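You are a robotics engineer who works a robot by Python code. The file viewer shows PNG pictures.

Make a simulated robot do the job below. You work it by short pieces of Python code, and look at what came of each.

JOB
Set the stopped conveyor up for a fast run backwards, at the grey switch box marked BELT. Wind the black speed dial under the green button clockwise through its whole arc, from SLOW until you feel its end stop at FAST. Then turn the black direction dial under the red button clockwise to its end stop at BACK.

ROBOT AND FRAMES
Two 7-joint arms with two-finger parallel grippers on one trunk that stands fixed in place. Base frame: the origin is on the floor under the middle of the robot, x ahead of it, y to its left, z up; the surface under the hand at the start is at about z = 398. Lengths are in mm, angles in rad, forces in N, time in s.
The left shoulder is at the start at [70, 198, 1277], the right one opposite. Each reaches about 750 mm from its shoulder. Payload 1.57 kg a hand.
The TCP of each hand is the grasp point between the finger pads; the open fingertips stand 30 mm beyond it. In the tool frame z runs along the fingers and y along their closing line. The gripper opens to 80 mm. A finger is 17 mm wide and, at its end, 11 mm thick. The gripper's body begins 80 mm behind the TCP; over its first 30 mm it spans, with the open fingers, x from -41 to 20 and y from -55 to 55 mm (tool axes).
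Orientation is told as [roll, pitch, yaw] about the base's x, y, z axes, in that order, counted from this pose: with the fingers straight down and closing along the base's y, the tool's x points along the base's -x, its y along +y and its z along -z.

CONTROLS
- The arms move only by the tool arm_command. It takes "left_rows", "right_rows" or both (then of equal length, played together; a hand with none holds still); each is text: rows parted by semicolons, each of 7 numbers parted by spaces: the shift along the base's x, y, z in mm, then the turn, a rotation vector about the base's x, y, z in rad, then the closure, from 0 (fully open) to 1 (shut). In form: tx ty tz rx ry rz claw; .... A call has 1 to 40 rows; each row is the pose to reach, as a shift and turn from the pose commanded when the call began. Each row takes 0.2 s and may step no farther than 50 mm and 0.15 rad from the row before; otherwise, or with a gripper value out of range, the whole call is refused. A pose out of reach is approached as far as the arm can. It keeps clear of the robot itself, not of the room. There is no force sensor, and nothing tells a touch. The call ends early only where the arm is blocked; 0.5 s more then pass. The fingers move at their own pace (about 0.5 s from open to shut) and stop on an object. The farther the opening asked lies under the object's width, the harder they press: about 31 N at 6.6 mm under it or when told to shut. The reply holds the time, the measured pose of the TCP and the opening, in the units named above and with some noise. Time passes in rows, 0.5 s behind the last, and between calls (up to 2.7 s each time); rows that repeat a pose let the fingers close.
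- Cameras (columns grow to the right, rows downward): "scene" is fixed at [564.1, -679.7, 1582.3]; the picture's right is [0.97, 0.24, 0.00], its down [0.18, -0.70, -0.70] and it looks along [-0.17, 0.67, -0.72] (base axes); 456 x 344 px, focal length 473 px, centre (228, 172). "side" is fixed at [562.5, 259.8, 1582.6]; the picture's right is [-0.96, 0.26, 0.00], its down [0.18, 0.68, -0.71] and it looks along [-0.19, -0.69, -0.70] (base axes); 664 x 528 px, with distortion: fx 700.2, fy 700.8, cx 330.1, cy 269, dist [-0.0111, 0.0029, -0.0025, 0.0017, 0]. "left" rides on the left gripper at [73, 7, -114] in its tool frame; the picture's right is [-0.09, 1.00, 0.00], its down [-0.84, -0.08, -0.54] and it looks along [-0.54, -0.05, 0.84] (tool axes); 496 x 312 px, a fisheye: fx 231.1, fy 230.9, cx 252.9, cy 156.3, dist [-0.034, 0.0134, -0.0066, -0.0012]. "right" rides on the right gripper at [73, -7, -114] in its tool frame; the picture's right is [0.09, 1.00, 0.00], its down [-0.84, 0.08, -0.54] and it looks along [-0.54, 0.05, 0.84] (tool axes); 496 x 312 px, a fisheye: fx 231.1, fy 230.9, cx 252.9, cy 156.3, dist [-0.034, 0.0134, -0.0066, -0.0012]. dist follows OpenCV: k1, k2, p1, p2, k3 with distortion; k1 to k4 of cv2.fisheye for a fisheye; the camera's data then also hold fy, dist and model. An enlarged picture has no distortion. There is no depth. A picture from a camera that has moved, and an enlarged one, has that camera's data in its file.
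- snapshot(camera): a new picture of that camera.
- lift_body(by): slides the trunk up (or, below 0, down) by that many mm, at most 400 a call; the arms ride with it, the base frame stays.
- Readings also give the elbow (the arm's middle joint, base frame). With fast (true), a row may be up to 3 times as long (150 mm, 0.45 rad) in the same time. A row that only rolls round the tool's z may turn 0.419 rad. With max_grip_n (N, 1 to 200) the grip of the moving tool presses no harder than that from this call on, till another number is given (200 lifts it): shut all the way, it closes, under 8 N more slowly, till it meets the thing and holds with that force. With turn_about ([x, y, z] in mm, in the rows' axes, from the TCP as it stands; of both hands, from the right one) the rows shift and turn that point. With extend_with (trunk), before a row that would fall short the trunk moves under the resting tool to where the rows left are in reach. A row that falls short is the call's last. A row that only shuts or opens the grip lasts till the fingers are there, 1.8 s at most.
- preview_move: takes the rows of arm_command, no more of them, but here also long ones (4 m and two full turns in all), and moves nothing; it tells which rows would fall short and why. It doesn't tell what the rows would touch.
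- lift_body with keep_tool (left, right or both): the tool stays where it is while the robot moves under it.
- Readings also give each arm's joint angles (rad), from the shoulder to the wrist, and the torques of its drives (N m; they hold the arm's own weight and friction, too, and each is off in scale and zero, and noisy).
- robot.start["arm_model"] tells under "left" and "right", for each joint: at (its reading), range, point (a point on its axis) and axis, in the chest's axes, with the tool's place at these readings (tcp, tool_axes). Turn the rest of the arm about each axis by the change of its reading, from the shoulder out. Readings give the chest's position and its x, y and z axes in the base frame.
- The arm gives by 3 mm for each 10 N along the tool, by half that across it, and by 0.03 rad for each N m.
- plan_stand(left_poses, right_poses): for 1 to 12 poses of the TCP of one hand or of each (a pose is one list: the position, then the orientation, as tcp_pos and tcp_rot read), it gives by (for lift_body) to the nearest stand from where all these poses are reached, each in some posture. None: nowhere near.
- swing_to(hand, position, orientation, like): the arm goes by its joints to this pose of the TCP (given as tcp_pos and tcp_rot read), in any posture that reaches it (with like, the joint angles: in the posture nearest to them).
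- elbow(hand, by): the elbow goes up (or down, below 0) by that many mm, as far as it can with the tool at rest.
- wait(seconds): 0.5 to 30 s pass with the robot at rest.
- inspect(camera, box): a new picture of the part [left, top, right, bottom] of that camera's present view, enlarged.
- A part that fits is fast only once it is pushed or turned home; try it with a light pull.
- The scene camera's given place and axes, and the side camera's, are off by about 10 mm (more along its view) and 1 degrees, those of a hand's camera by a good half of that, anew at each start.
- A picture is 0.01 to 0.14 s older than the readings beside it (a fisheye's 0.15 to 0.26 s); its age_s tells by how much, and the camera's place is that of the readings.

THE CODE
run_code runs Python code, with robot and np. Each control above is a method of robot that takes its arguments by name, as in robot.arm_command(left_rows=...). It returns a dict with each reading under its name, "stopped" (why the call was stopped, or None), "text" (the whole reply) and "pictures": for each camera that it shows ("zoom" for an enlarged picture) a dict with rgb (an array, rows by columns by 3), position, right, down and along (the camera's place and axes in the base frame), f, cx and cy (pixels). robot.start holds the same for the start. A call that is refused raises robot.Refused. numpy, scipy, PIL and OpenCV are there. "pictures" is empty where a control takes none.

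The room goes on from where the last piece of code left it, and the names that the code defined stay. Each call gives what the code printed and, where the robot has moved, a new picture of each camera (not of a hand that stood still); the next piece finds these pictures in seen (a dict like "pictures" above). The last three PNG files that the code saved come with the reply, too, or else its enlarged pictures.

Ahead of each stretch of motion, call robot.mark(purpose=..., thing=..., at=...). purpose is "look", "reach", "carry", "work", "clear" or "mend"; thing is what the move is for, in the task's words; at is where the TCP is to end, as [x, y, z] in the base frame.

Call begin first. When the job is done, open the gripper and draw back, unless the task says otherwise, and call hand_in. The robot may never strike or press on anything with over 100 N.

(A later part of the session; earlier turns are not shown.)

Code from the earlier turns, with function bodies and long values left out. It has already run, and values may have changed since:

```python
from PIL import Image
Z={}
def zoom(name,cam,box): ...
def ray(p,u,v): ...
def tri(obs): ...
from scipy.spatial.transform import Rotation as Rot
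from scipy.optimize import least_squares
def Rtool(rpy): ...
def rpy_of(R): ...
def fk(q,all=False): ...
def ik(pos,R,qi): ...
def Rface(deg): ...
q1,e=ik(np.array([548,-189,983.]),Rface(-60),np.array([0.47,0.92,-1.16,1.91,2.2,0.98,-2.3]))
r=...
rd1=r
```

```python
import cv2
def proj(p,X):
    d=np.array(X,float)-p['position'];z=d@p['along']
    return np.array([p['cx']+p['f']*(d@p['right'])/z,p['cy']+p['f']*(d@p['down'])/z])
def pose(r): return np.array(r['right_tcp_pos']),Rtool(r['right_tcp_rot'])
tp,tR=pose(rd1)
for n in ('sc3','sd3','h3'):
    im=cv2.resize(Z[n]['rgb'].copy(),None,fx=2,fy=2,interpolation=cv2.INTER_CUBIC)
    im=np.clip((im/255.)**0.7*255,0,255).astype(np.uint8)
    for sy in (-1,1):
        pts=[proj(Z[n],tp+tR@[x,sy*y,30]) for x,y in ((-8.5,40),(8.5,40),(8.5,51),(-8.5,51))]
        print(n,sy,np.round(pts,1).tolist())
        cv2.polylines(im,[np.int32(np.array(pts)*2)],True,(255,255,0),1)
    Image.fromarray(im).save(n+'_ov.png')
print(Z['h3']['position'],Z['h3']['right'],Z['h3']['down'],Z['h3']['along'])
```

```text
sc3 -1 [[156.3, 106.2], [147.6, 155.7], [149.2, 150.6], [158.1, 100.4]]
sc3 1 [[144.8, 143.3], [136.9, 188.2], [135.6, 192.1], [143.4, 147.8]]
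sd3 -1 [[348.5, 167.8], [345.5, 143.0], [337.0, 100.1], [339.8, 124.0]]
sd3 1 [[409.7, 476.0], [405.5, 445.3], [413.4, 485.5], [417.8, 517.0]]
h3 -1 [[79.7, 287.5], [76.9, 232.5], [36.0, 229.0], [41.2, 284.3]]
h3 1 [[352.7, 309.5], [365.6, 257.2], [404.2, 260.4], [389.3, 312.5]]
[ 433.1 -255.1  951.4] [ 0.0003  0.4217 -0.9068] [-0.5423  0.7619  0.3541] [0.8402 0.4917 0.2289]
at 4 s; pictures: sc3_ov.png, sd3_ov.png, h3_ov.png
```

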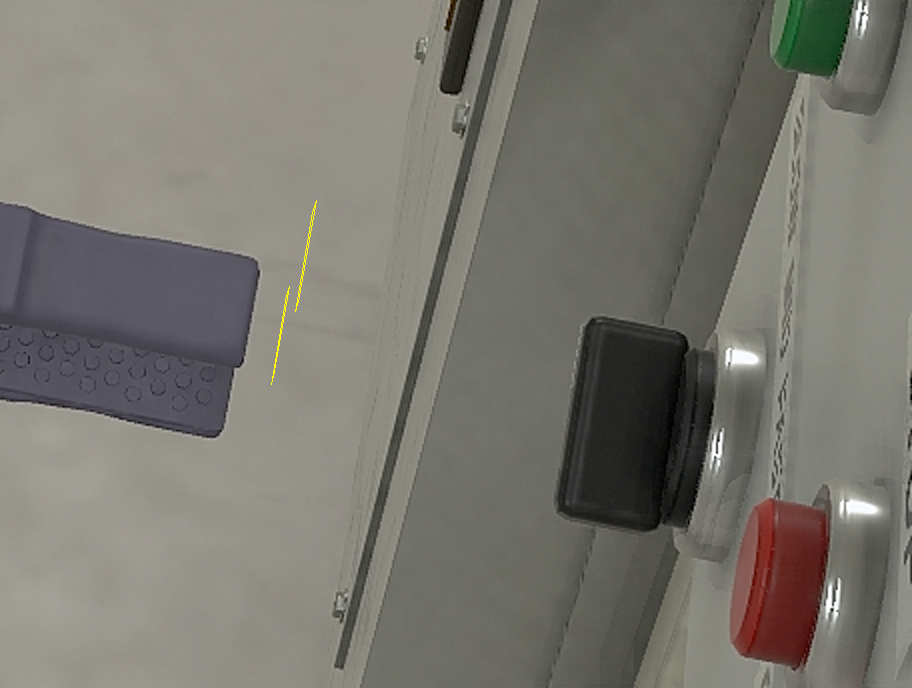

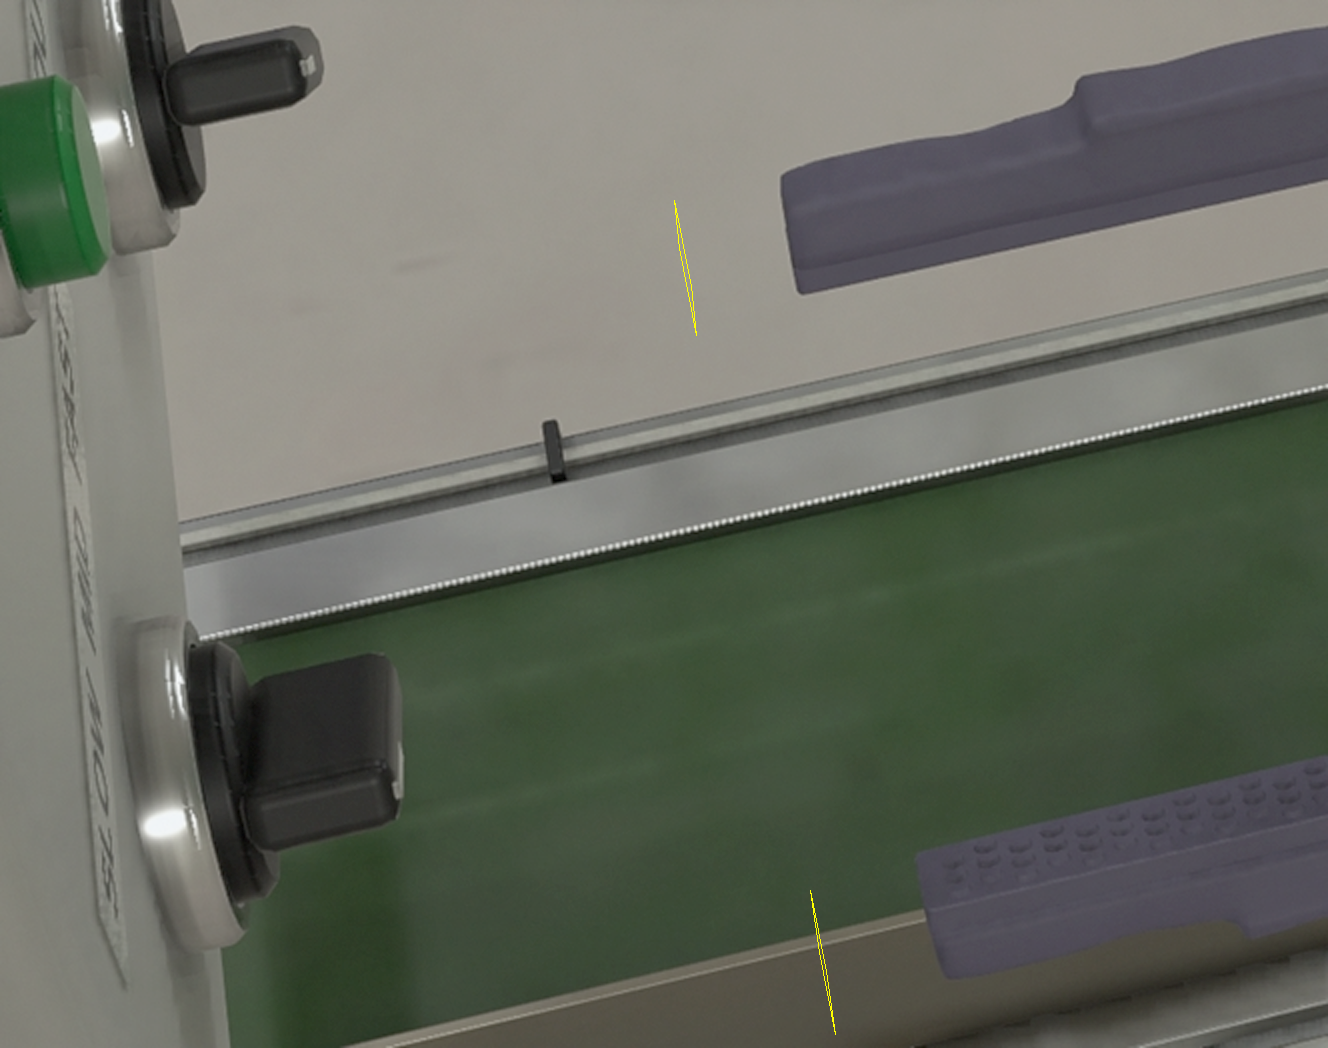

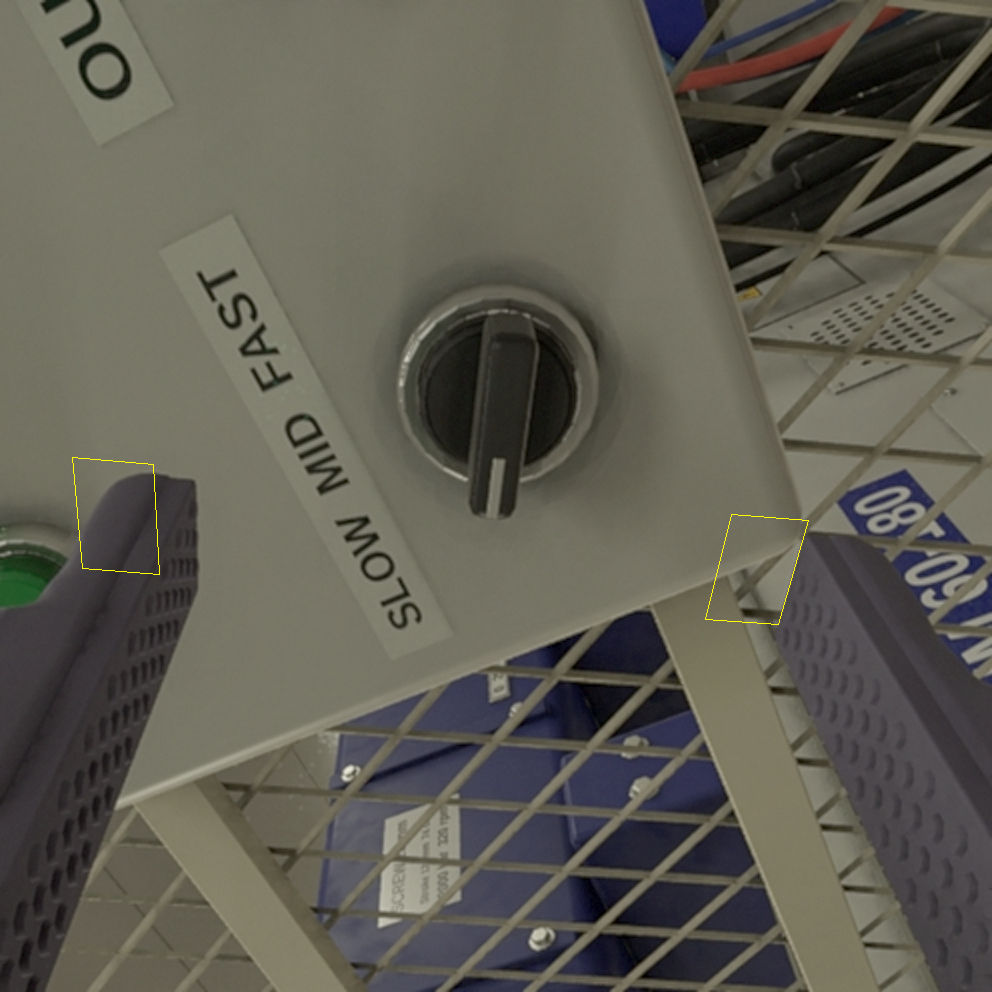

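```python
camof={'h1':'right','h2':'right','h3':'right','h4':'right','r1':'right','rr':'right','l1':'left','c':'left','a':'scene','sc1':'scene','sc2':'scene','sc3':'scene','boxsc':'scene','b':'side','sd1':'side','sd2':'side','sd3':'side','boxsd':'side'}
cams=['right','left','scene','side']
OBS={'Sm':[('h1',241,367,2),('r1',380,222,2),('sd1',404,290,4),('sc1',141,122,4)],
'Dm':[('h4',390,222,1.5),('r1',152,215,1.5),('l1',238,195,2),('sd2',486,221,4),('sc2',130,110,4)],
'red':[('h4',181,329,2),('a',277,192,1.5),('b',297,77,2),('c',246,209,1.5)],
'labS1':[('h3',226,318,1.5),('sd3',63,491,3)],
'labD1':[('h4',248,142,1.5),('l1',70,358,2)],
'labD2':[('h4',281,121,1.5),('l1',99,320,2),('sc2',302,304,4)],
}
FO=[('sc3',rd1,[0,-45.5],125.3,156,2),('sc3',rd1,[8.5,49.5],109.5,217,2),('sd3',rd1,[0,-44.5],395.5,117.5,3),('sd3',rd1,[0,44.5],465.5,459,3),
('h3',rd1,[8,-40],97.5,240,2),('h3',rd1,[-8,-40],99,290,4),('h3',rd1,[8,40],402,267,2)]
def corr(p,c):
    B=np.array([p['right'],p['down'],p['along']]).T
    B2=B@Rot.from_rotvec(c[3:]).as_matrix()
    return dict(position=p['position']+B@c[:3],right=B2[:,0],down=B2[:,1],along=B2[:,2],f=p['f'],cx=p['cx'],cy=p['cy'])
def BA(tipsig=3):
    names=list(OBS)
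    x0=np.r_[np.zeros(24),30,np.concatenate([tri([o[:3] for o in OBS[n]])[0] for n in names])]
    def f(x):
        C={c:x[6*i:6*i+6] for i,c in enumerate(cams)};res=[]
        for c in cams:
            s=(4,0.007) if c in('left','right') else (8,0.012)
            res+=list(C[c][:3]/s[0])+list(C[c][3:]/s[1])
        res.append((x[24]-30)/tipsig)
        for i,n in enumerate(names):
            for im,u,v,s in OBS[n]: res+=list((proj(corr(Z[im],C[camof[im]]),x[25+3*i:28+3*i])-[u,v])/s)
        for im,rd,xy,u,v,s in FO:
            p,R=pose(rd);res+=list((proj(corr(Z[im],C[camof[im]]),p+R@[xy[0],xy[1],x[24]])-[u,v])/s)
        return np.array(res)
    s=least_squares(f,x0,x_scale='jac');x=s.x;cov=np.linalg.inv(s.jac.T@s.jac);sd=np.sqrt(np.diag(cov))
    C={c:x[6*i:6*i+6] for i,c in enumerate(cams)}
    for c in cams: print(c,C[c][:3].round(1),np.degrees(C[c][3:]).round(2))
    print('tip',x[24].round(1),'cost',s.cost);P={}
    for i,n in enumerate(names): P[n]=x[25+3*i:28+3*i];print(n,P[n].round(1),sd[25+3*i:28+3*i].round(1))
    print(s.fun[25:].round(1))
    return C,P,x[24]
C,P,tip=BA(0.5);C,P,tip=BA(5)
```

```text
right [-10.   -3.4   5.5] [-0.22  1.   -0.06]
left [-0.3  0.2  1.1] [-0.23  0.18 -0.05]
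scene [ 8.  -8.1 14.9] [-0.11  0.16 -0.74]
side [-2.9  6.  -6.3] [ 0.14 -0.55  0.53]
tip 29.6 cost 24.620197081497345
Sm [ 635.6 -175.3  986.5] [0.7 0.5 0.5]
Dm [ 636.2 -286.9  988.4] [0.9 0.6 0.7]
red [ 650.2 -293.6 1090.4] [1.1 0.9 1. ]
labS1 [ 663.3 -134.7 1014.1] [1.  0.9 0.8]
labD1 [ 665.  -333.4 1028.4] [1.4 1.  0.9]
labD2 [ 664.9 -333.1 1013.3] [1.2 0.9 0.8]
[ 0.4 -0.5  1.1  0.1 -0.3 -0.5 -0.3 -0.6  0.3 -0.6  0.1  0.4  0.1  0.   0.2 -0.1  0.2 -0.6  0.8  0.3  0.5 -0.2 -0.2 -0.9 -0.8 -1.3 -0.8 -0.5  0.4  0.8  0.2
  0.  -0.2 -0.  -0.  -0.5  0.5  0.7 -0.5 -0.4  0.2  0.7  0.1  0.8  0.   1.1 -0.3 -0.5  0.6  0.7  0.2  1.2 -2.6  0.3]
right [-9.9 -0.4  4.1] [ 0.29  1.   -0.26]
left [-0.7 -1.   0.4] [-0.17  0.08  0.05]
scene [ 6.  -9.3 15.4] [-0.15  0.09 -0.67]
side [-0.9  5.6 -6.8] [ 0.17 -0.46  0.57]
tip 26.3 cost 21.51157963647823
Sm [ 632.7 -175.7  986.4] [1.4 0.5 0.5]
Dm [ 633.1 -287.1  988.9] [1.5 0.6 0.7]
red [ 647.2 -293.6 1090.7] [1.6 0.9 1. ]
labS1 [ 660.5 -135.4 1013.6] [1.5 0.9 0.9]
labD1 [ 661.7 -333.6 1028.8] [1.9 1.  0.9]
labD2 [ 661.7 -333.4 1013.7] [1.8 0.9 0.9]
[ 0.4 -0.3  1.1 -0.1 -0.4 -0.7 -0.1 -0.2 -0.  -0.6  0.1 -0.   0.3 -0.1  0.  -0.2  0.3 -0.8  0.6  0.2  0.5 -0.3 -0.2 -0.7 -0.7 -1.3 -0.7 -0.4  0.4  0.7  0.3
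  0.1 -0.3 -0.   0.1 -0.4  0.4  0.7 -0.5 -0.3 -0.   0.7  0.1  0.7  0.3  1.4 -0.1 -0.3  0.2  0.4 -0.1  1.2 -2.   0.7]
at 4 s; pictures: none, as the robot has not moved
```

```python
C,P,tip=BA(2)
def onx(n,u,v,x,cam=None):
    p=corr(Z[n],C[cam or camof[n]]) if isinstance(n,str) else corr(n,C[cam]);o,d=ray(p,u,v);return o+d*(x-o[0])/d[0]
def ang(a,b): d=b-a;return np.degrees(np.arctan2(-d[1],d[2]))
xt=P['Sm'][0]
a=onx('h1',259,190,xt);b=onx('h1',236,402,xt);print('S wing',a,b,(a+b)/2,ang(a,b),np.linalg.norm(a-b))
a=onx('h1',245,334,xt);b=onx('h1',236,401,xt);print('S mark',a,b,ang(a,b))
a=onx('h1',221,270,xt);b=onx('h1',281,276,xt);print('width',np.linalg.norm(a-b),(a+b)/2)
for x in (652,656,660,663): print('bezel',x,onx('h1',243,247,x),np.linalg.norm(onx('h1',126,240,x)-onx('h1',361,255,x)))
a=onx('h4',408,124,xt);b=onx('h4',386,244,xt);print('D wing',a,b,(a+b)/2,ang(a,b),np.linalg.norm(a-b))
for x in (652,656,660,663): print('bezel D',x,onx('h4',409,194,x))
print('label dir',ang(onx('h3',226,318,663),onx('h3',116,107,663)),ang(onx('h4',397,337,663),onx('h4',281,121,663)))
# overlay a wing model
def wing(c,deg,x0,x1,L=30,W=8):
    d=np.array([0,-np.sin(np.radians(deg)),np.cos(np.radians(deg))]);n=np.cross([1,0,0],d)
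    return [[np.array([x,c[0],c[1]])+d*i*L/2+n*j*W/2 for i,j in((-1,-1),(-1,1),(1,1),(1,-1))] for x in(x0,x1)]
def ov(n,c,deg,x0,x1,cam=None,L=30,W=8):
    p=corr(Z[n],C[cam or camof[n]]);im=np.clip((Z[n]['rgb']/255.)**0.6*255,0,255).astype(np.uint8).copy()
    for f in wing(c,deg,x0,x1,L,W): cv2.polylines(im,[np.int32(np.round([proj(p,X) for X in f]))],True,(255,255,0),1)
    Image.fromarray(im).save(n+'_ov.png')
for n in('h1','sc1','sd1'): ov(n,(-184,981.5),-60,xt,xt+18)
```

```text
right [-9.9 -1.4  4.5] [ 0.13  1.   -0.2 ]
left [-0.6 -0.6  0.6] [-0.19  0.11  0.02]
scene [ 6.6 -8.9 15.2] [-0.14  0.12 -0.7 ]
side [-1.5  5.7 -6.6] [ 0.16 -0.49  0.56]
tip 27.4 cost 22.51853105852147
Sm [ 633.6 -175.6  986.4] [1.2 0.5 0.5]
Dm [ 634.1 -287.   988.7] [1.4 0.6 0.7]
red [ 648.1 -293.6 1090.6] [1.5 0.9 1. ]
labS1 [ 661.4 -135.2 1013.7] [1.3 0.9 0.9]
labD1 [ 662.8 -333.5 1028.7] [1.8 1.  0.9]
labD2 [ 662.7 -333.3 1013.6] [1.6 0.9 0.9]
[ 0.4 -0.4  1.1 -0.  -0.3 -0.6 -0.2 -0.4  0.1 -0.6  0.1  0.1  0.2 -0.1  0.1 -0.1  0.3 -0.8  0.7  0.2  0.5 -0.2 -0.2 -0.8 -0.8 -1.3 -0.7 -0.4  0.4  0.7  0.2
  0.1 -0.3 -0.   0.  -0.4  0.4  0.7 -0.5 -0.3  0.1  0.7  0.1  0.7  0.2  1.3 -0.2 -0.4  0.3  0.5  0.   1.2 -2.2  0.6]
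S wing [ 633.62299533 -200.26606402  973.15456063] [ 633.62299533 -170.23774063  989.68683469] [ 633.62299533 -185.25190232  981.42069766] -61.16475341801206 34.27851063529605
S mark [ 633.62299533 -180.36088573  983.82436238] [ 633.62299533 -170.39989656  989.61746259] -59.818624620830796
width 9.228230886913256 [ 633.62299533 -189.07847298  979.13134506]
bezel 652 [ 652.         -187.2487      980.32249346] 38.93352505469221
bezel 656 [ 656.         -185.92609332  980.68400355] 39.66015271731285
bezel 660 [ 660.         -184.60348663  981.04551365] 40.38678037993328
bezel 663 [ 663.         -183.61153162  981.31664622] 40.93175112689881
D wing [ 633.62299533 -306.13122708  969.91278772] [ 633.62299533 -281.84472788  993.5867861 ] [ 633.62299533 -293.98797748  981.74978691] -45.73168140046341 33.91595852690558
bezel D 652 [ 652.        -293.7372856  980.3741637]
bezel D 656 [ 656.         -294.40210625  980.73663813]
bezel D 660 [ 660.         -295.06692691  981.09911256]
bezel D 663 [ 663.         -295.5655424   981.37096838]
label dir 90.19459883607581 89.28856256715683
at 4 s; pictures: h1_ov.png, sc1_ov.png, sd1_ov.png
```

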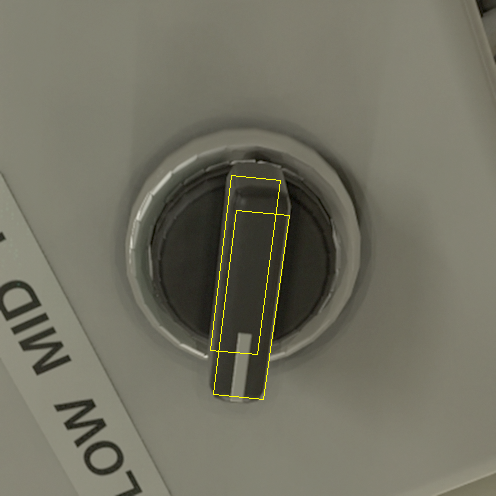

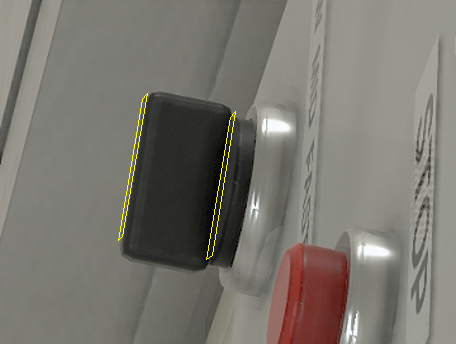

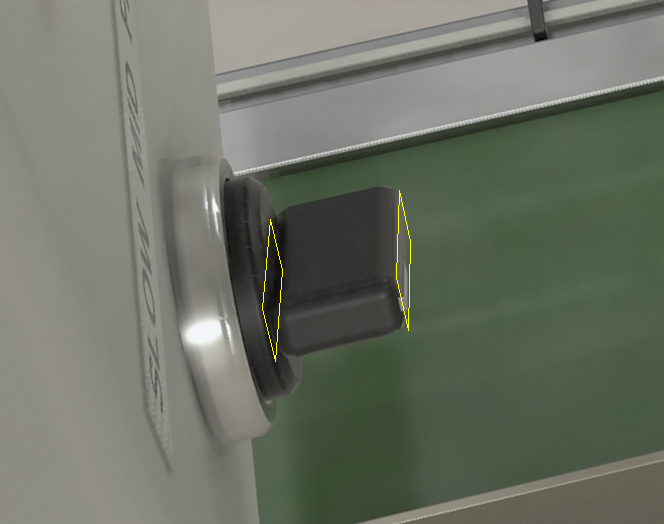

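```python
def fmt(rows): return ';'.join(' '.join('%.4f'%x for x in r) for r in rows)
def show(r):
    p,R=pose(r);y=R[:,1]
    print('t',r['t'],'pos',p,'roll %.1f'%np.degrees(np.arctan2(y[2],y[1])),'z',R[:,2].round(3),'w',r['right_gripper_width'],'q',r['right_joint angles'],'tau',r['right_joint torques'],'stopped',r['stopped'])
robot.mark(purpose='reach',thing='black speed dial under the green button',at=[619,-185.3,981.2])
dy,dz=3.9,-2.3
rows=[[10,dy*.3,dz*.3,0,0,0,.2],[26,dy*.7,dz*.7,0,0,0,.45],[42,dy,dz,0,0,0,.65],[55,dy,dz,0,0,0,.65],[64,dy,dz,0,0,0,.65],[69,dy,dz,0,0,0,.65]]
r=robot.arm_command(right_rows=fmt(rows));show(r);rd2=r
zoom('h5','right',[212,95,312,185]);zoom('sc4','scene',[315,205,385,258]);zoom('sd4','side',[115,365,205,437])
```

```text
t 5.2 pos [ 619.3 -184.6  981.2] roll -59.6 z [ 1.    -0.001  0.001] w 27.8 q [0.595, 0.724, -1.094, 1.602, 2.231, 0.801, -2.313] tau [9.13, 2.82, 5.38, 4.22, -0.73, 0.18, -0.05] stopped None
h5 4.73 times; it has an f, cx and cy of its own (496, 496, 3) 1094.0 201.3 330.7
sc4 6.49 times; it has an f, cx and cy of its own (344, 456, 3) 3067.2 -563.8 -214.2
sd4 7.22 times; it has an f, cx and cy of its own (524, 664, 3) 5052.1 1564.1 -694.2
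at 5 s; pictures: scene, right, side, 026_zoom.png, 027_zoom.png, 028_zoom.png
```

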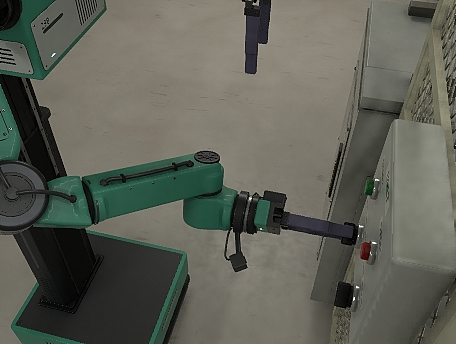

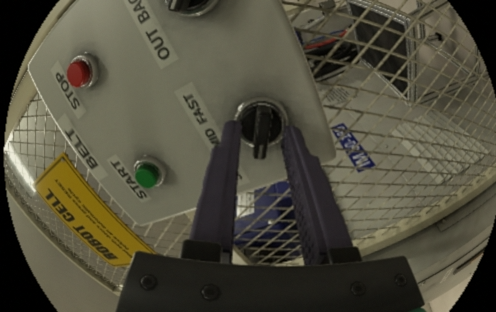

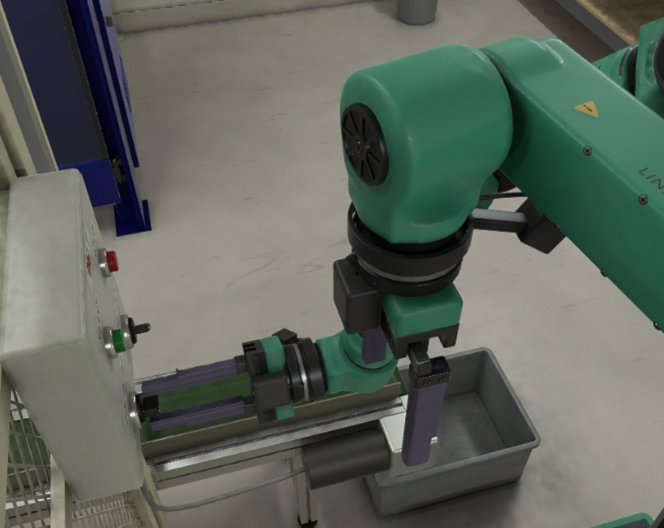

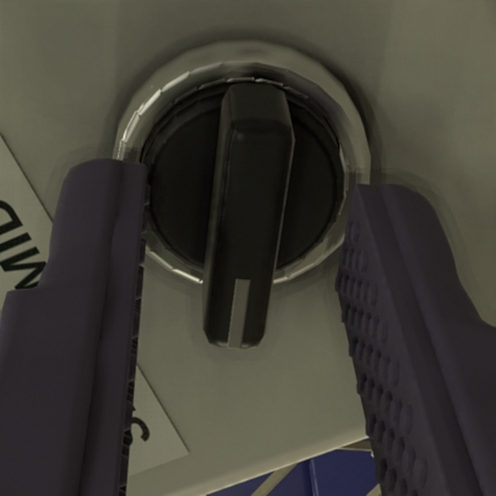

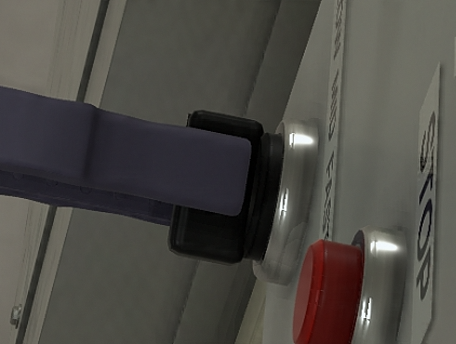

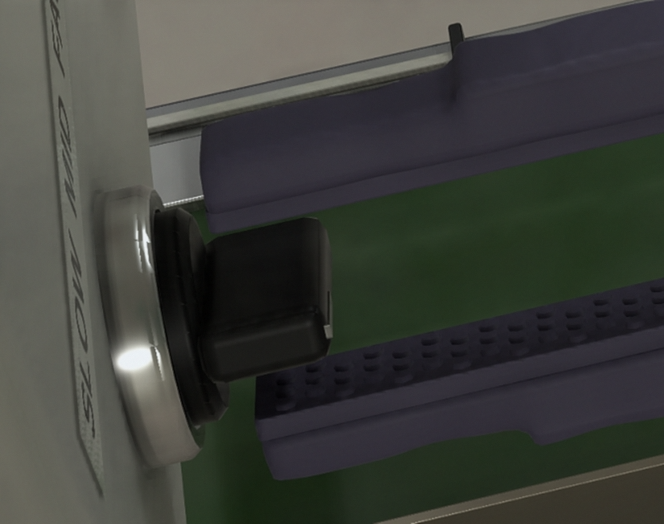

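```python
camof.update(h5='right',sc4='scene',sd4='side')
OBS['Sm'].append(('h5',238,314,2))
OBS['Sbez']=[('h1',243,247,2),('h5',243,163,2)]
FO+= [('h5',rd2,[8,-13.9],146,164,3),('h5',rd2,[8,13.9],358,184,3),('sc4',rd2,[0,-20],246.5,177,3),('sd4',rd2,[0,-18.4],205,180,4),('sd4',rd2,[0,18.4],263,427,4)]
C,P,tip=BA(2);xt=P['Sm'][0]
a=onx('h5',260,122,xt);b=onx('h5',234,348,xt);print('S wing',a,b,(a+b)/2,ang(a,b),np.linalg.norm(a-b))
for x in (656,660): print('bezel',x,onx('h5',243,163,x))
p,R=pose(rd2);print('tip centre',p+R@[0,0,tip])
```

```text
right [-9.3  6.   0.4] [ 1.56  0.89 -0.07]
left [-0.3 -2.7 -1.6] [-0.17 -0.1   0.3 ]
scene [ 0.5 -7.9 11.8] [ 0.09  0.34 -0.16]
side [-1.4  8.7 -9.7] [ 0.42 -0.16  0.85]
tip 24.2 cost 101.79848642100966
Sm [ 631.5 -177.   985.7] [1.2 0.4 0.3]
Dm [ 630.2 -288.5  988.4] [1.2 0.5 0.6]
red [ 644.4 -295.4 1090.8] [1.3 0.8 0.8]
labS1 [ 658.9 -135.6 1013.2] [1.3 0.8 0.8]
labD1 [ 658.7 -336.4 1028.4] [1.6 0.9 0.7]
labD2 [ 658.4 -336.  1013.2] [1.4 0.7 0.7]
Sbez [ 693.1 -174.2  983.4] [6.3 2.2 0.8]
[-0.9 -6.2  1.2  0.9 -2.  -1.3  0.6  0.8  1.7  6.  -0.3 -0.8  0.   0.1  1.1 -0.1  0.3 -0.5  0.3 -0.7  1.3  0.   0.2 -0.5 -0.1 -1.5 -0.5 -1.2 -0.7 -0.4  0.3
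  0.7  0.7  0.2 -0.8 -0.   0.2  0.2 -0.   0.5 -0.7  0.4 -0.6  0.   0.5 -0.   0.4  0.3  0.3  0.6 -0.1  1.3 -0.1 -0.6  0.4 -2.3  0.  -0.1 -4.1 -2.4  2.3  1.8
 -2.5  1.1 -1.  -1.1  1.2  2.5  0.4 -0.7]
S wing [ 631.50141125 -203.15371543  971.91288361] [ 631.50141125 -174.11655054  988.07674369] [ 631.50141125 -188.63513298  979.99481365] -60.89701509028776 33.23292520066145
bezel 656 [ 656.         -189.17434703  979.00851928]
bezel 660 [ 660.         -187.56474014  979.50252726]
tip centre [ 643.46063937 -184.63394147  981.22509177]
at 5 s; pictures: none, as the robot has not moved
```

```python
print(Z['h5']['position'],Z['h5']['age_s'],Z['h1']['position'],Z['h1']['age_s'])
zoom('h6','right',[212,95,312,185]);zoom('sc5','scene',[315,205,385,258]);zoom('sd5','side',[115,365,205,437])
print(Z['h6']['position'],Z['h6']['age_s'])
print(robot.snapshot(camera='right')['text'])
```

```text
[ 505.2 -251.9  949.4] 0.237 [ 433.1 -255.1  951.4] 0.226
h6 4.73 times; it has an f, cx and cy of its own (496, 496, 3) 1094.0 201.3 330.7
sc5 6.49 times; it has an f, cx and cy of its own (344, 456, 3) 3067.2 -563.8 -214.2
sd5 7.22 times; it has an f, cx and cy of its own (524, 664, 3) 5052.1 1564.1 -694.2
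[ 505.2 -251.9  949.4] 0.237
taken
at 5 s; pictures: 030_zoom.png, 031_zoom.png, 032_zoom.png
```

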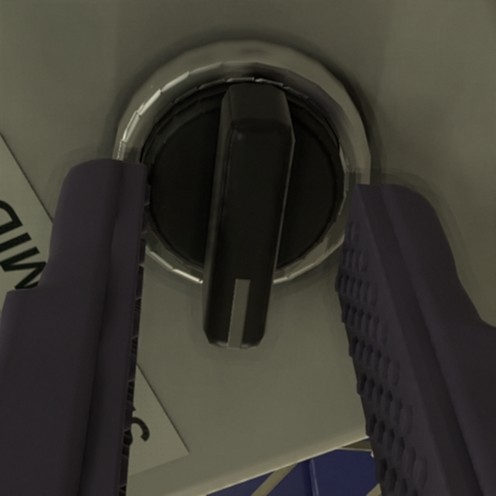

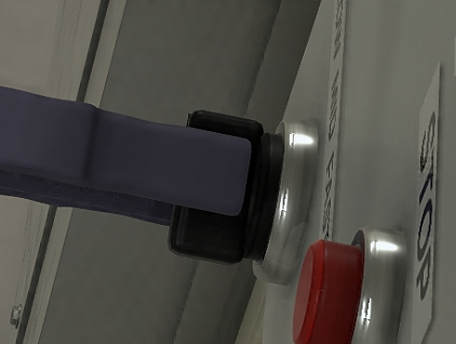

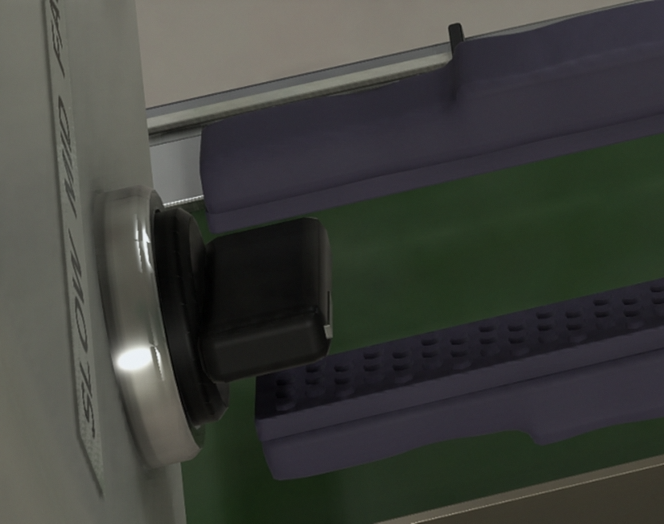

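```python
robot.mark(purpose='work',thing='black speed dial: wind clockwise from SLOW to its end stop at FAST',at=[619,-185.3,981.2])
r=robot.arm_command(right_rows=fmt([[0,-0.5,0,0,0,0,1]]),max_grip_n=20);show(r)
assert 4<r['right_gripper_width']<12 and not r['stopped']
angs=[4,12,22,32,42,52,62,72,82,92,100,106,110]
r=robot.arm_command(right_rows=fmt([[0,0,0,np.radians(a),0,0,1] for a in angs]));show(r);rd3=r
zoom('h7','right',[212,95,312,185]);zoom('sc6','scene',[315,205,385,258]);zoom('sd6','side',[115,365,205,437])
```

```text
t 6.6 pos [ 616.7 -184.4  980.2] roll -60.0 z [ 1.     0.002 -0.004] w 9.2 q [0.593, 0.731, -1.094, 1.609, 2.236, 0.801, -2.32] tau [10.64, 3.8, 7.16, 3.94, -1.36, 0.8, -0.01] stopped None
t 9.6 pos [ 616.7 -184.2  980.2] roll 50.4 z [ 1.     0.004 -0.002] w 9.2 q [0.291, 0.567, -0.641, 1.618, 2.135, 0.555, -0.62] tau [11.88, 3.09, 7.2, 7.7, -1.61, 0.55, 0.07] stopped None
h7 4.73 times; it has an f, cx and cy of its own (496, 496, 3) 1094.0 201.3 330.7
sc6 6.49 times; it has an f, cx and cy of its own (344, 456, 3) 3067.2 -563.8 -214.2
sd6 7.22 times; it has an f, cx and cy of its own (524, 664, 3) 5052.1 1564.1 -694.2
at 10 s; pictures: scene, right, side, 036_zoom.png, 037_zoom.png, 038_zoom.png
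```

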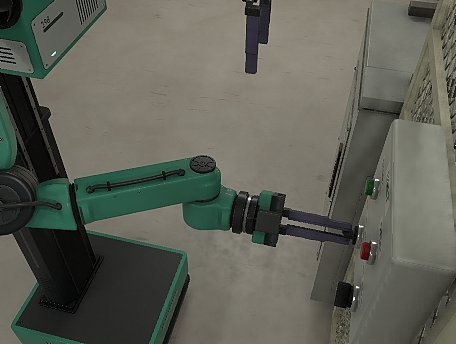

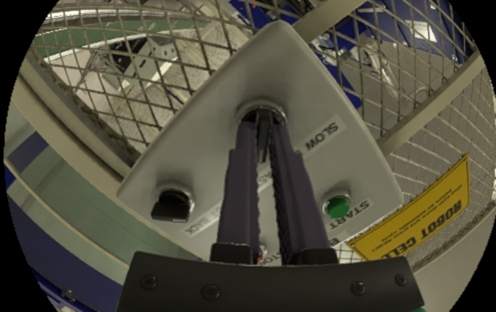

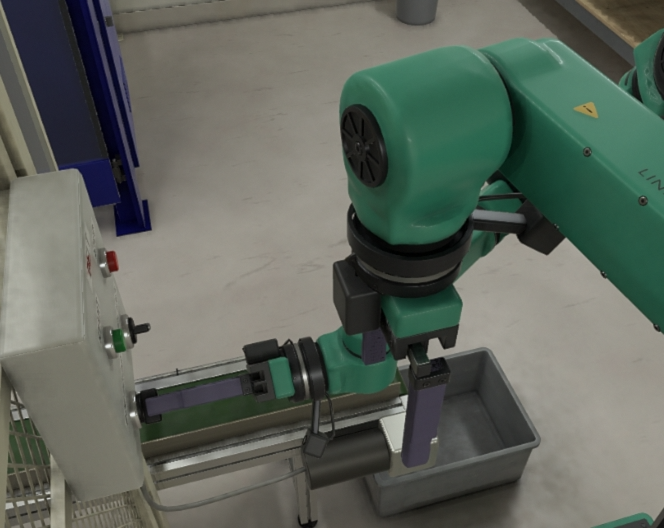

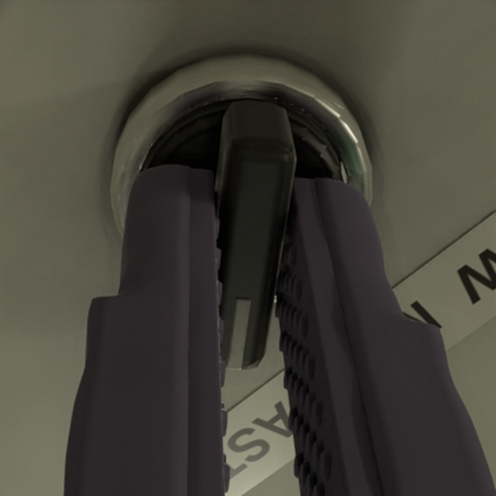

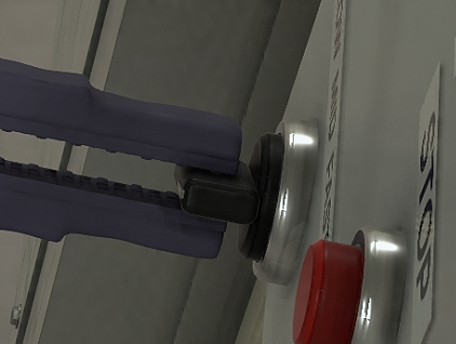

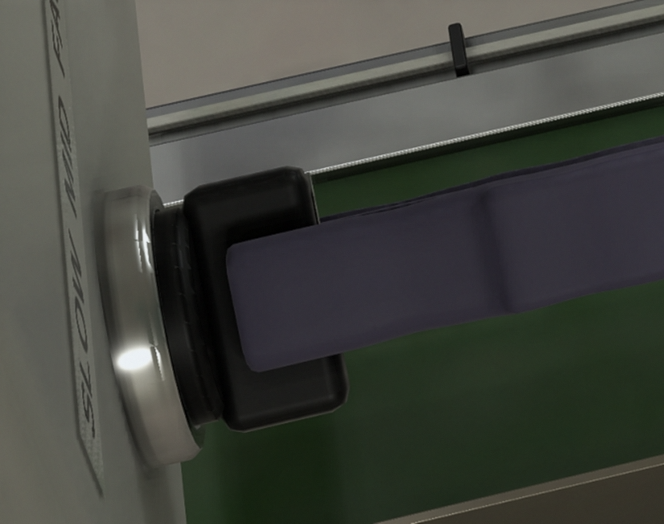

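```python
roll_cmd=50
for st in (8,5,4):
    r=robot.arm_command(right_rows=fmt([[0,0,0,np.radians(st*.6),0,0,1],[0,0,0,np.radians(st),0,0,1]]));roll_cmd+=st;print(roll_cmd,end=' ');show(r)
    if r['stopped'] or abs(r['right_joint torques'][6])>0.25 or r['right_gripper_width']>9.9: break
zoom('h8','right',[212,95,312,185]);zoom('sc7','scene',[315,205,385,258]);zoom('sd7','side',[115,365,205,437])
```

```text
58 t 10.4 pos [ 616.7 -184.2  980.3] roll 58.0 z [ 1.     0.004 -0.005] w 9.2 q [0.271, 0.546, -0.604, 1.62, 2.133, 0.532, -0.513] tau [11.61, 2.55, 7.1, 7.25, -1.59, 0.57, 0.05] stopped None
63 t 11.0 pos [ 616.7 -184.3  980.3] roll 62.1 z [ 1.     0.001 -0.002] w 9.8 q [0.26, 0.529, -0.585, 1.614, 2.119, 0.52, -0.45] tau [10.5, 1.63, 5.94, 7.28, -0.58, 0.17, 0.53] stopped None
h8 4.73 times; it has an f, cx and cy of its own (496, 496, 3) 1094.0 201.3 330.7
sc7 6.49 times; it has an f, cx and cy of its own (344, 456, 3) 3067.2 -563.8 -214.2
sd7 7.22 times; it has an f, cx and cy of its own (524, 664, 3) 5052.1 1564.1 -694.2
at 11 s; pictures: scene, right, side, 042_zoom.png, 043_zoom.png, 044_zoom.png
```

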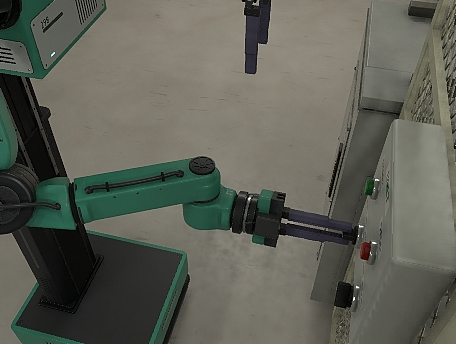

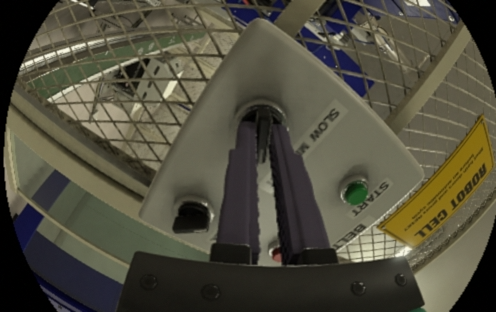

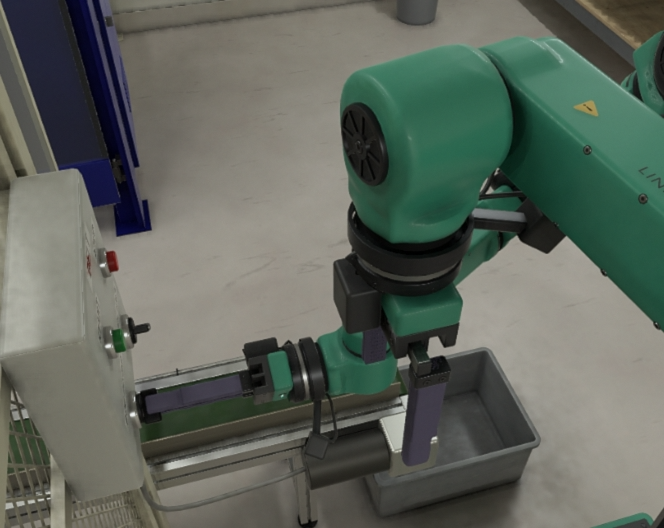

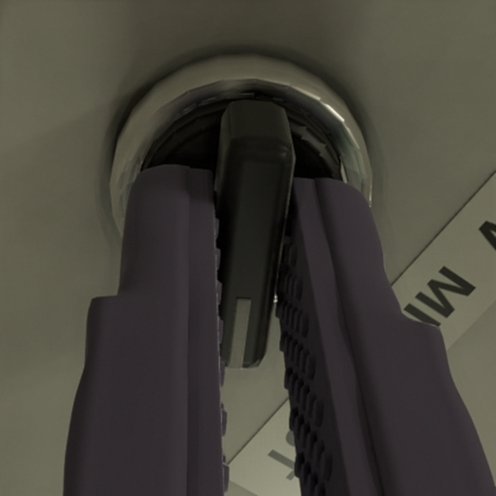

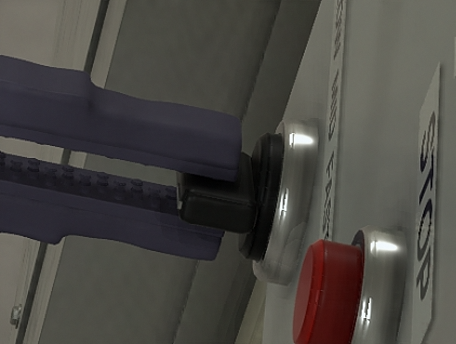

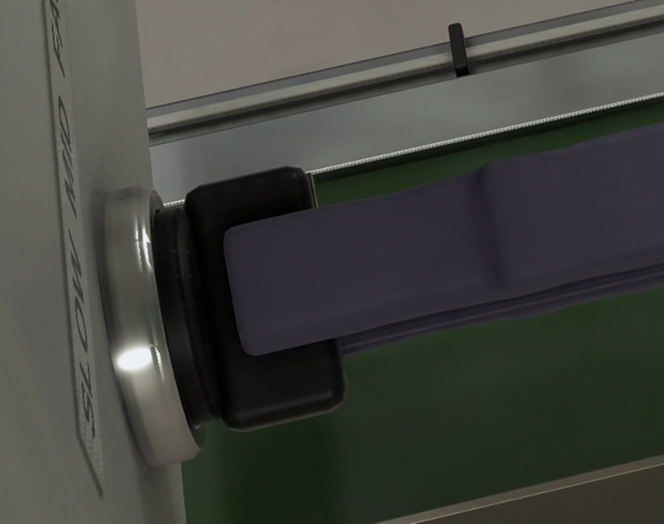

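```python
robot.mark(purpose='clear',thing='black speed dial at FAST',at=[595,-184.3,980.3])
r=robot.arm_command(right_rows=fmt([[0,0,0,0,0,0,.65]]));show(r)
assert r['right_gripper_width']>22
robot.mark(purpose='reach',thing='black direction dial under the red button',at=[618,-294.3,980.6])
dy,dz,dr=-110.0,0.3,-108.3
rows=[[-8,0,0,0,0,0,.65],[-20,0,0,np.radians(-2),0,0,.65]]
n=13
for i in range(1,n+1):
    s=i/n;u=s*s*(3-2*s)
    rows.append([-22-18*np.sin(np.pi*s)**0.7 if i<n else -22,dy*u,dz*u,np.radians(-2+(dr+2)*s),0,0,.65])
for x in(-12,-4,1): rows.append([x,dy,dz,np.radians(dr),0,0,.65])
pv=robot.preview_move(right_rows=fmt(rows));print(pv['text'])
assert 'short' not in pv['text'] or 'no row' in pv['text'].lower() or 'none' in pv['text'].lower()
r=robot.arm_command(right_rows=fmt(rows));show(r);rd4=r
zoom('h9','right',[200,70,400,220]);zoom('sc8','scene',[310,268,380,321]);zoom('sd8','side',[100,295,190,367])
```

```text
t 11.7 pos [ 618.9 -185.5  981.2] roll 63.2 z [1.    0.003 0.004] w 27.5 q [0.258, 0.524, -0.578, 1.614, 2.112, 0.517, -0.431] tau [7.75, 1.59, 4.15, 5.24, -0.53, -0.08, 0.09] stopped None
every row is in reach
t 15.7 pos [ 617.8 -297.   981.3] roll -45.3 z [ 1.     0.005 -0.005] w 27.5 q [0.426, 0.887, -0.855, 1.557, 2.049, 0.565, -1.836] tau [8.63, 5.34, 5.73, 3.5, -0.66, 0.41, -0.04] stopped None
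h9 2.04 times; it has an f, cx and cy of its own (496, 496, 3) 472.3 116.3 279.6
sc8 6.49 times; it has an f, cx and cy of its own (344, 456, 3) 3067.2 -531.4 -623.1
sd8 7.24 times; it has an f, cx and cy of its own (524, 664, 3) 5069.4 1676.3 -189.1
at 16 s; pictures: scene, right, side, 049_zoom.png, 050_zoom.png, 051_zoom.png
```

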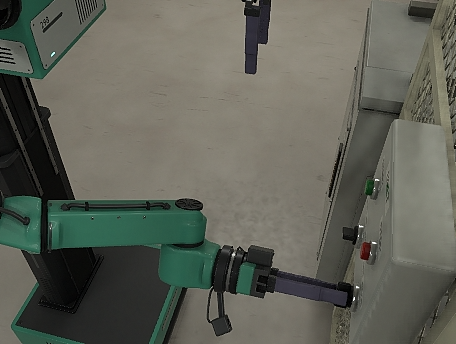

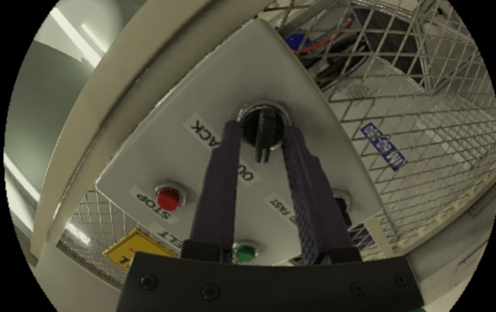

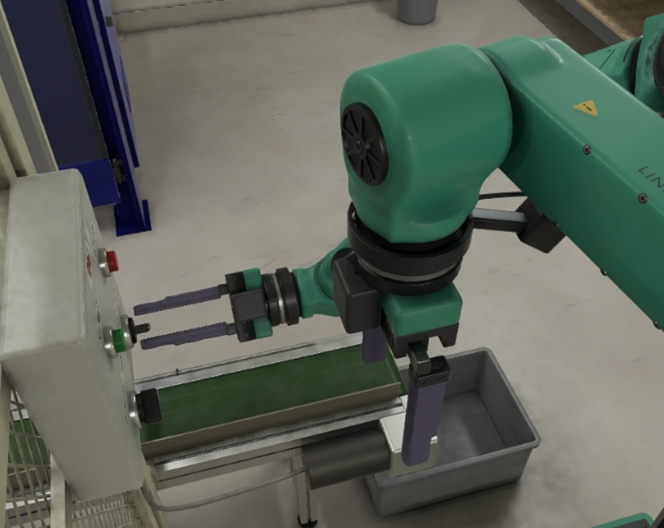

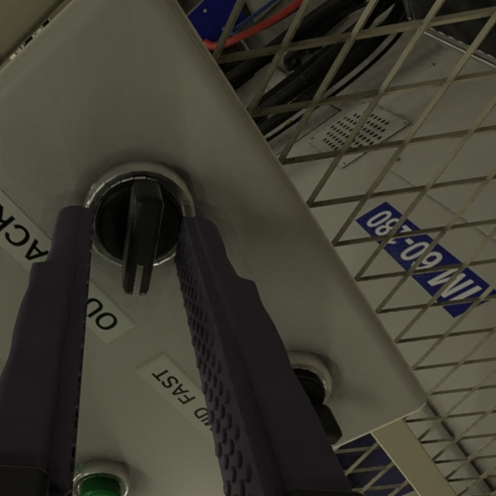

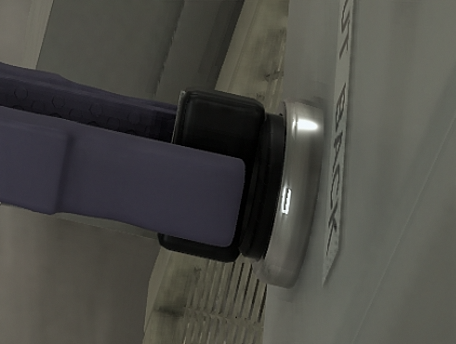

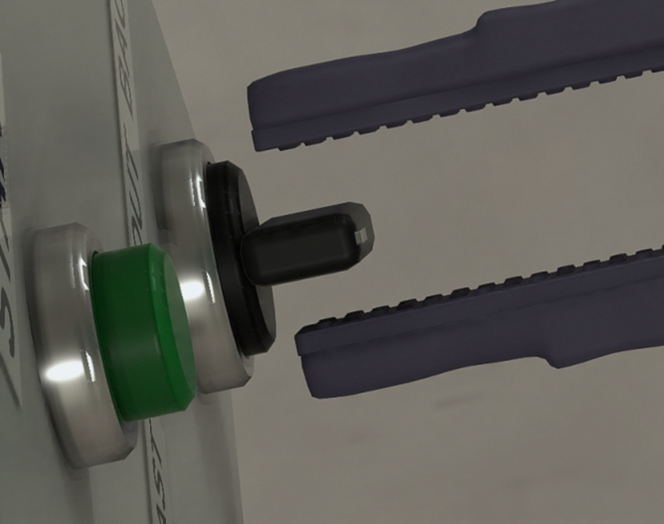

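```python
OBS['Sm']=OBS['Sm'][:4];OBS.pop('Sbez',None)
rd1c=dict(rd1);rd1c['right_tcp_pos']=[547.1,-189.0,983.2]
FO=[(a,rd1c,*rest) for a,b,*rest in FO[:7]]
camof.update(h9='right',sc8='scene',sd8='side')
FO+=[('sc8',rd4,[0,-20],241,203,4),('sd8',rd4,[0,-13.8],258,151,4),('sd8',rd4,[0,13.8],297,330,4)]
C,P,tip=BA(1);xt=P['Dm'][0]
a=onx('h4',408,124,xt);b=onx('h4',386,244,xt);print('D wing',(a+b)/2,ang(a,b))
a=onx('h1',259,190,P['Sm'][0]);b=onx('h1',236,402,P['Sm'][0]);print('S wing',(a+b)/2,ang(a,b))
p,R=pose(rd4);print('tip centre',p+R@[0,0,tip])
zoom('h10','right',[212,95,312,185])
for n in('sc8','sd8'): ov(n,(-295,981),-45,xt,xt+17,L=34,W=9)
```

```text
right [-9.1 -0.5  3.9] [ 0.37  0.9  -0.11]
left [-0.5 -1.1  0.4] [-0.18  0.11  0.07]
scene [ 4.7 -8.  11.4] [-0.02  0.19 -0.52]
side [-1.2  7.3 -7.9] [ 0.24 -0.44  0.7 ]
tip 29.6 cost 23.209727072884288
Sm [ 633.4 -175.6  985.8] [0.9 0.5 0.4]
Dm [ 633.7 -287.4  988. ] [0.9 0.5 0.6]
red [ 647.8 -294.2 1090. ] [1.1 0.8 0.9]
labS1 [ 661.4 -135.2 1013.1] [1.1 0.8 0.8]
labD1 [ 662.4 -334.2 1027.9] [1.4 0.9 0.8]
labD2 [ 662.4 -334.  1012.7] [1.1 0.7 0.7]
[ 0.4 -0.4  1.3  0.1 -0.4 -0.6 -0.3 -0.3 -0.2 -0.6 -0.2 -0.   0.3 -0.1  0.1  0.1  0.3 -1.1  0.7  0.2  0.3 -0.3 -0.3 -0.8 -0.8 -1.3 -0.6 -0.4  0.3  0.6  0.3
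  0.1 -0.3 -0.   0.1 -0.6  0.4  0.7 -0.4 -0.6  0.2  0.5  0.2  0.6  0.3  1.6  0.1 -0.3  0.6  0.8  0.2  1.3 -2.3  0.6 -0.2  1.2  0.3  0.7 -0.4 -1.2]
D wing [ 633.66175907 -294.39505746  980.92714786] -45.650370324741054
S wing [ 633.41337689 -185.23890974  980.7642067 ] -61.01733605617995
tip centre [ 647.42291774 -296.85237513  981.15687154]
h10 4.73 times; it has an f, cx and cy of its own (496, 496, 3) 1094.0 201.3 330.7
at 16 s; pictures: sc8_ov.png, sd8_ov.png
```

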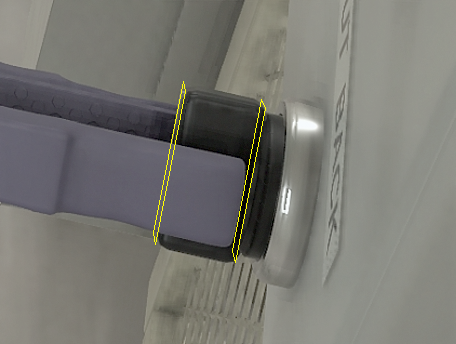

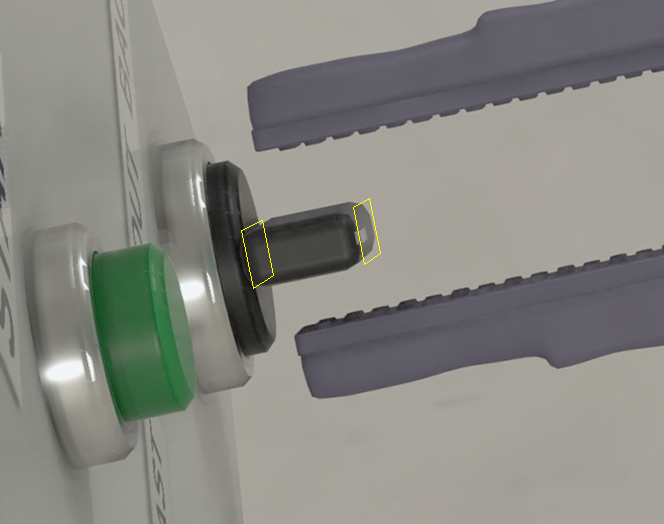

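```python
robot.mark(purpose='work',thing='black direction dial: turn clockwise to its end stop at BACK',at=[618,-294.2,980.6])
r=robot.arm_command(right_rows=fmt([[0,1.4,-0.4,0,0,0,.8],[0,1.4,-0.4,0,0,0,1]]),max_grip_n=20);show(r)
if r['right_gripper_width']>10: r=robot.wait(seconds=0.5);show(r)
assert 4<r['right_gripper_width']<11 and not r['stopped']
angs=[4,12,22,32,42,52,62,72,80,85]
r=robot.arm_command(right_rows=fmt([[0,0,0,np.radians(a),0,0,1] for a in angs]));show(r)
roll_cmd=39.7
for st in (7.5,3):
    if r['stopped'] or abs(r['right_joint torques'][6])>0.25 or r['right_gripper_width']>9.9: break
    r=robot.arm_command(right_rows=fmt([[0,0,0,np.radians(st*.6),0,0,1],[0,0,0,np.radians(st),0,0,1]]));roll_cmd+=st;print(roll_cmd,end=' ');show(r)
zoom('h11','right',[212,95,312,185]);zoom('sc9','scene',[310,268,380,321]);zoom('sd9','side',[100,295,190,367])
```

```text
t 17.3 pos [ 617.6 -295.7  980.6] roll -45.0 z [ 1.    -0.001  0.002] w 9.3 q [0.447, 0.895, -0.892, 1.56, 2.053, 0.592, -1.819] tau [9.7, 5.1, 6.18, 3.16, -1.18, 0.5, -0.21] stopped None
t 19.8 pos [ 617.6 -295.4  980.7] roll 39.9 z [ 1.     0.004 -0.004] w 9.3 q [0.241, 0.761, -0.539, 1.567, 2.014, 0.403, -0.511] tau [8.61, 4.59, 5.02, 5.76, -0.8, 0.06, -0.01] stopped None
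47.2 t 20.6 pos [ 617.6 -295.3  980.8] roll 46.5 z [ 1.     0.002 -0.003] w 9.7 q [0.223, 0.745, -0.506, 1.571, 2.011, 0.386, -0.415] tau [9.26, 3.52, 5.43, 6.18, -0.09, 0.09, 0.45] stopped None
h11 4.73 times; it has an f, cx and cy of its own (496, 496, 3) 1094.0 201.3 330.7
sc9 6.49 times; it has an f, cx and cy of its own (344, 456, 3) 3067.2 -531.4 -623.1
sd9 7.24 times; it has an f, cx and cy of its own (524, 664, 3) 5069.4 1676.3 -189.1
at 21 s; pictures: scene, right, side, 057_zoom.png, 058_zoom.png, 059_zoom.png
```

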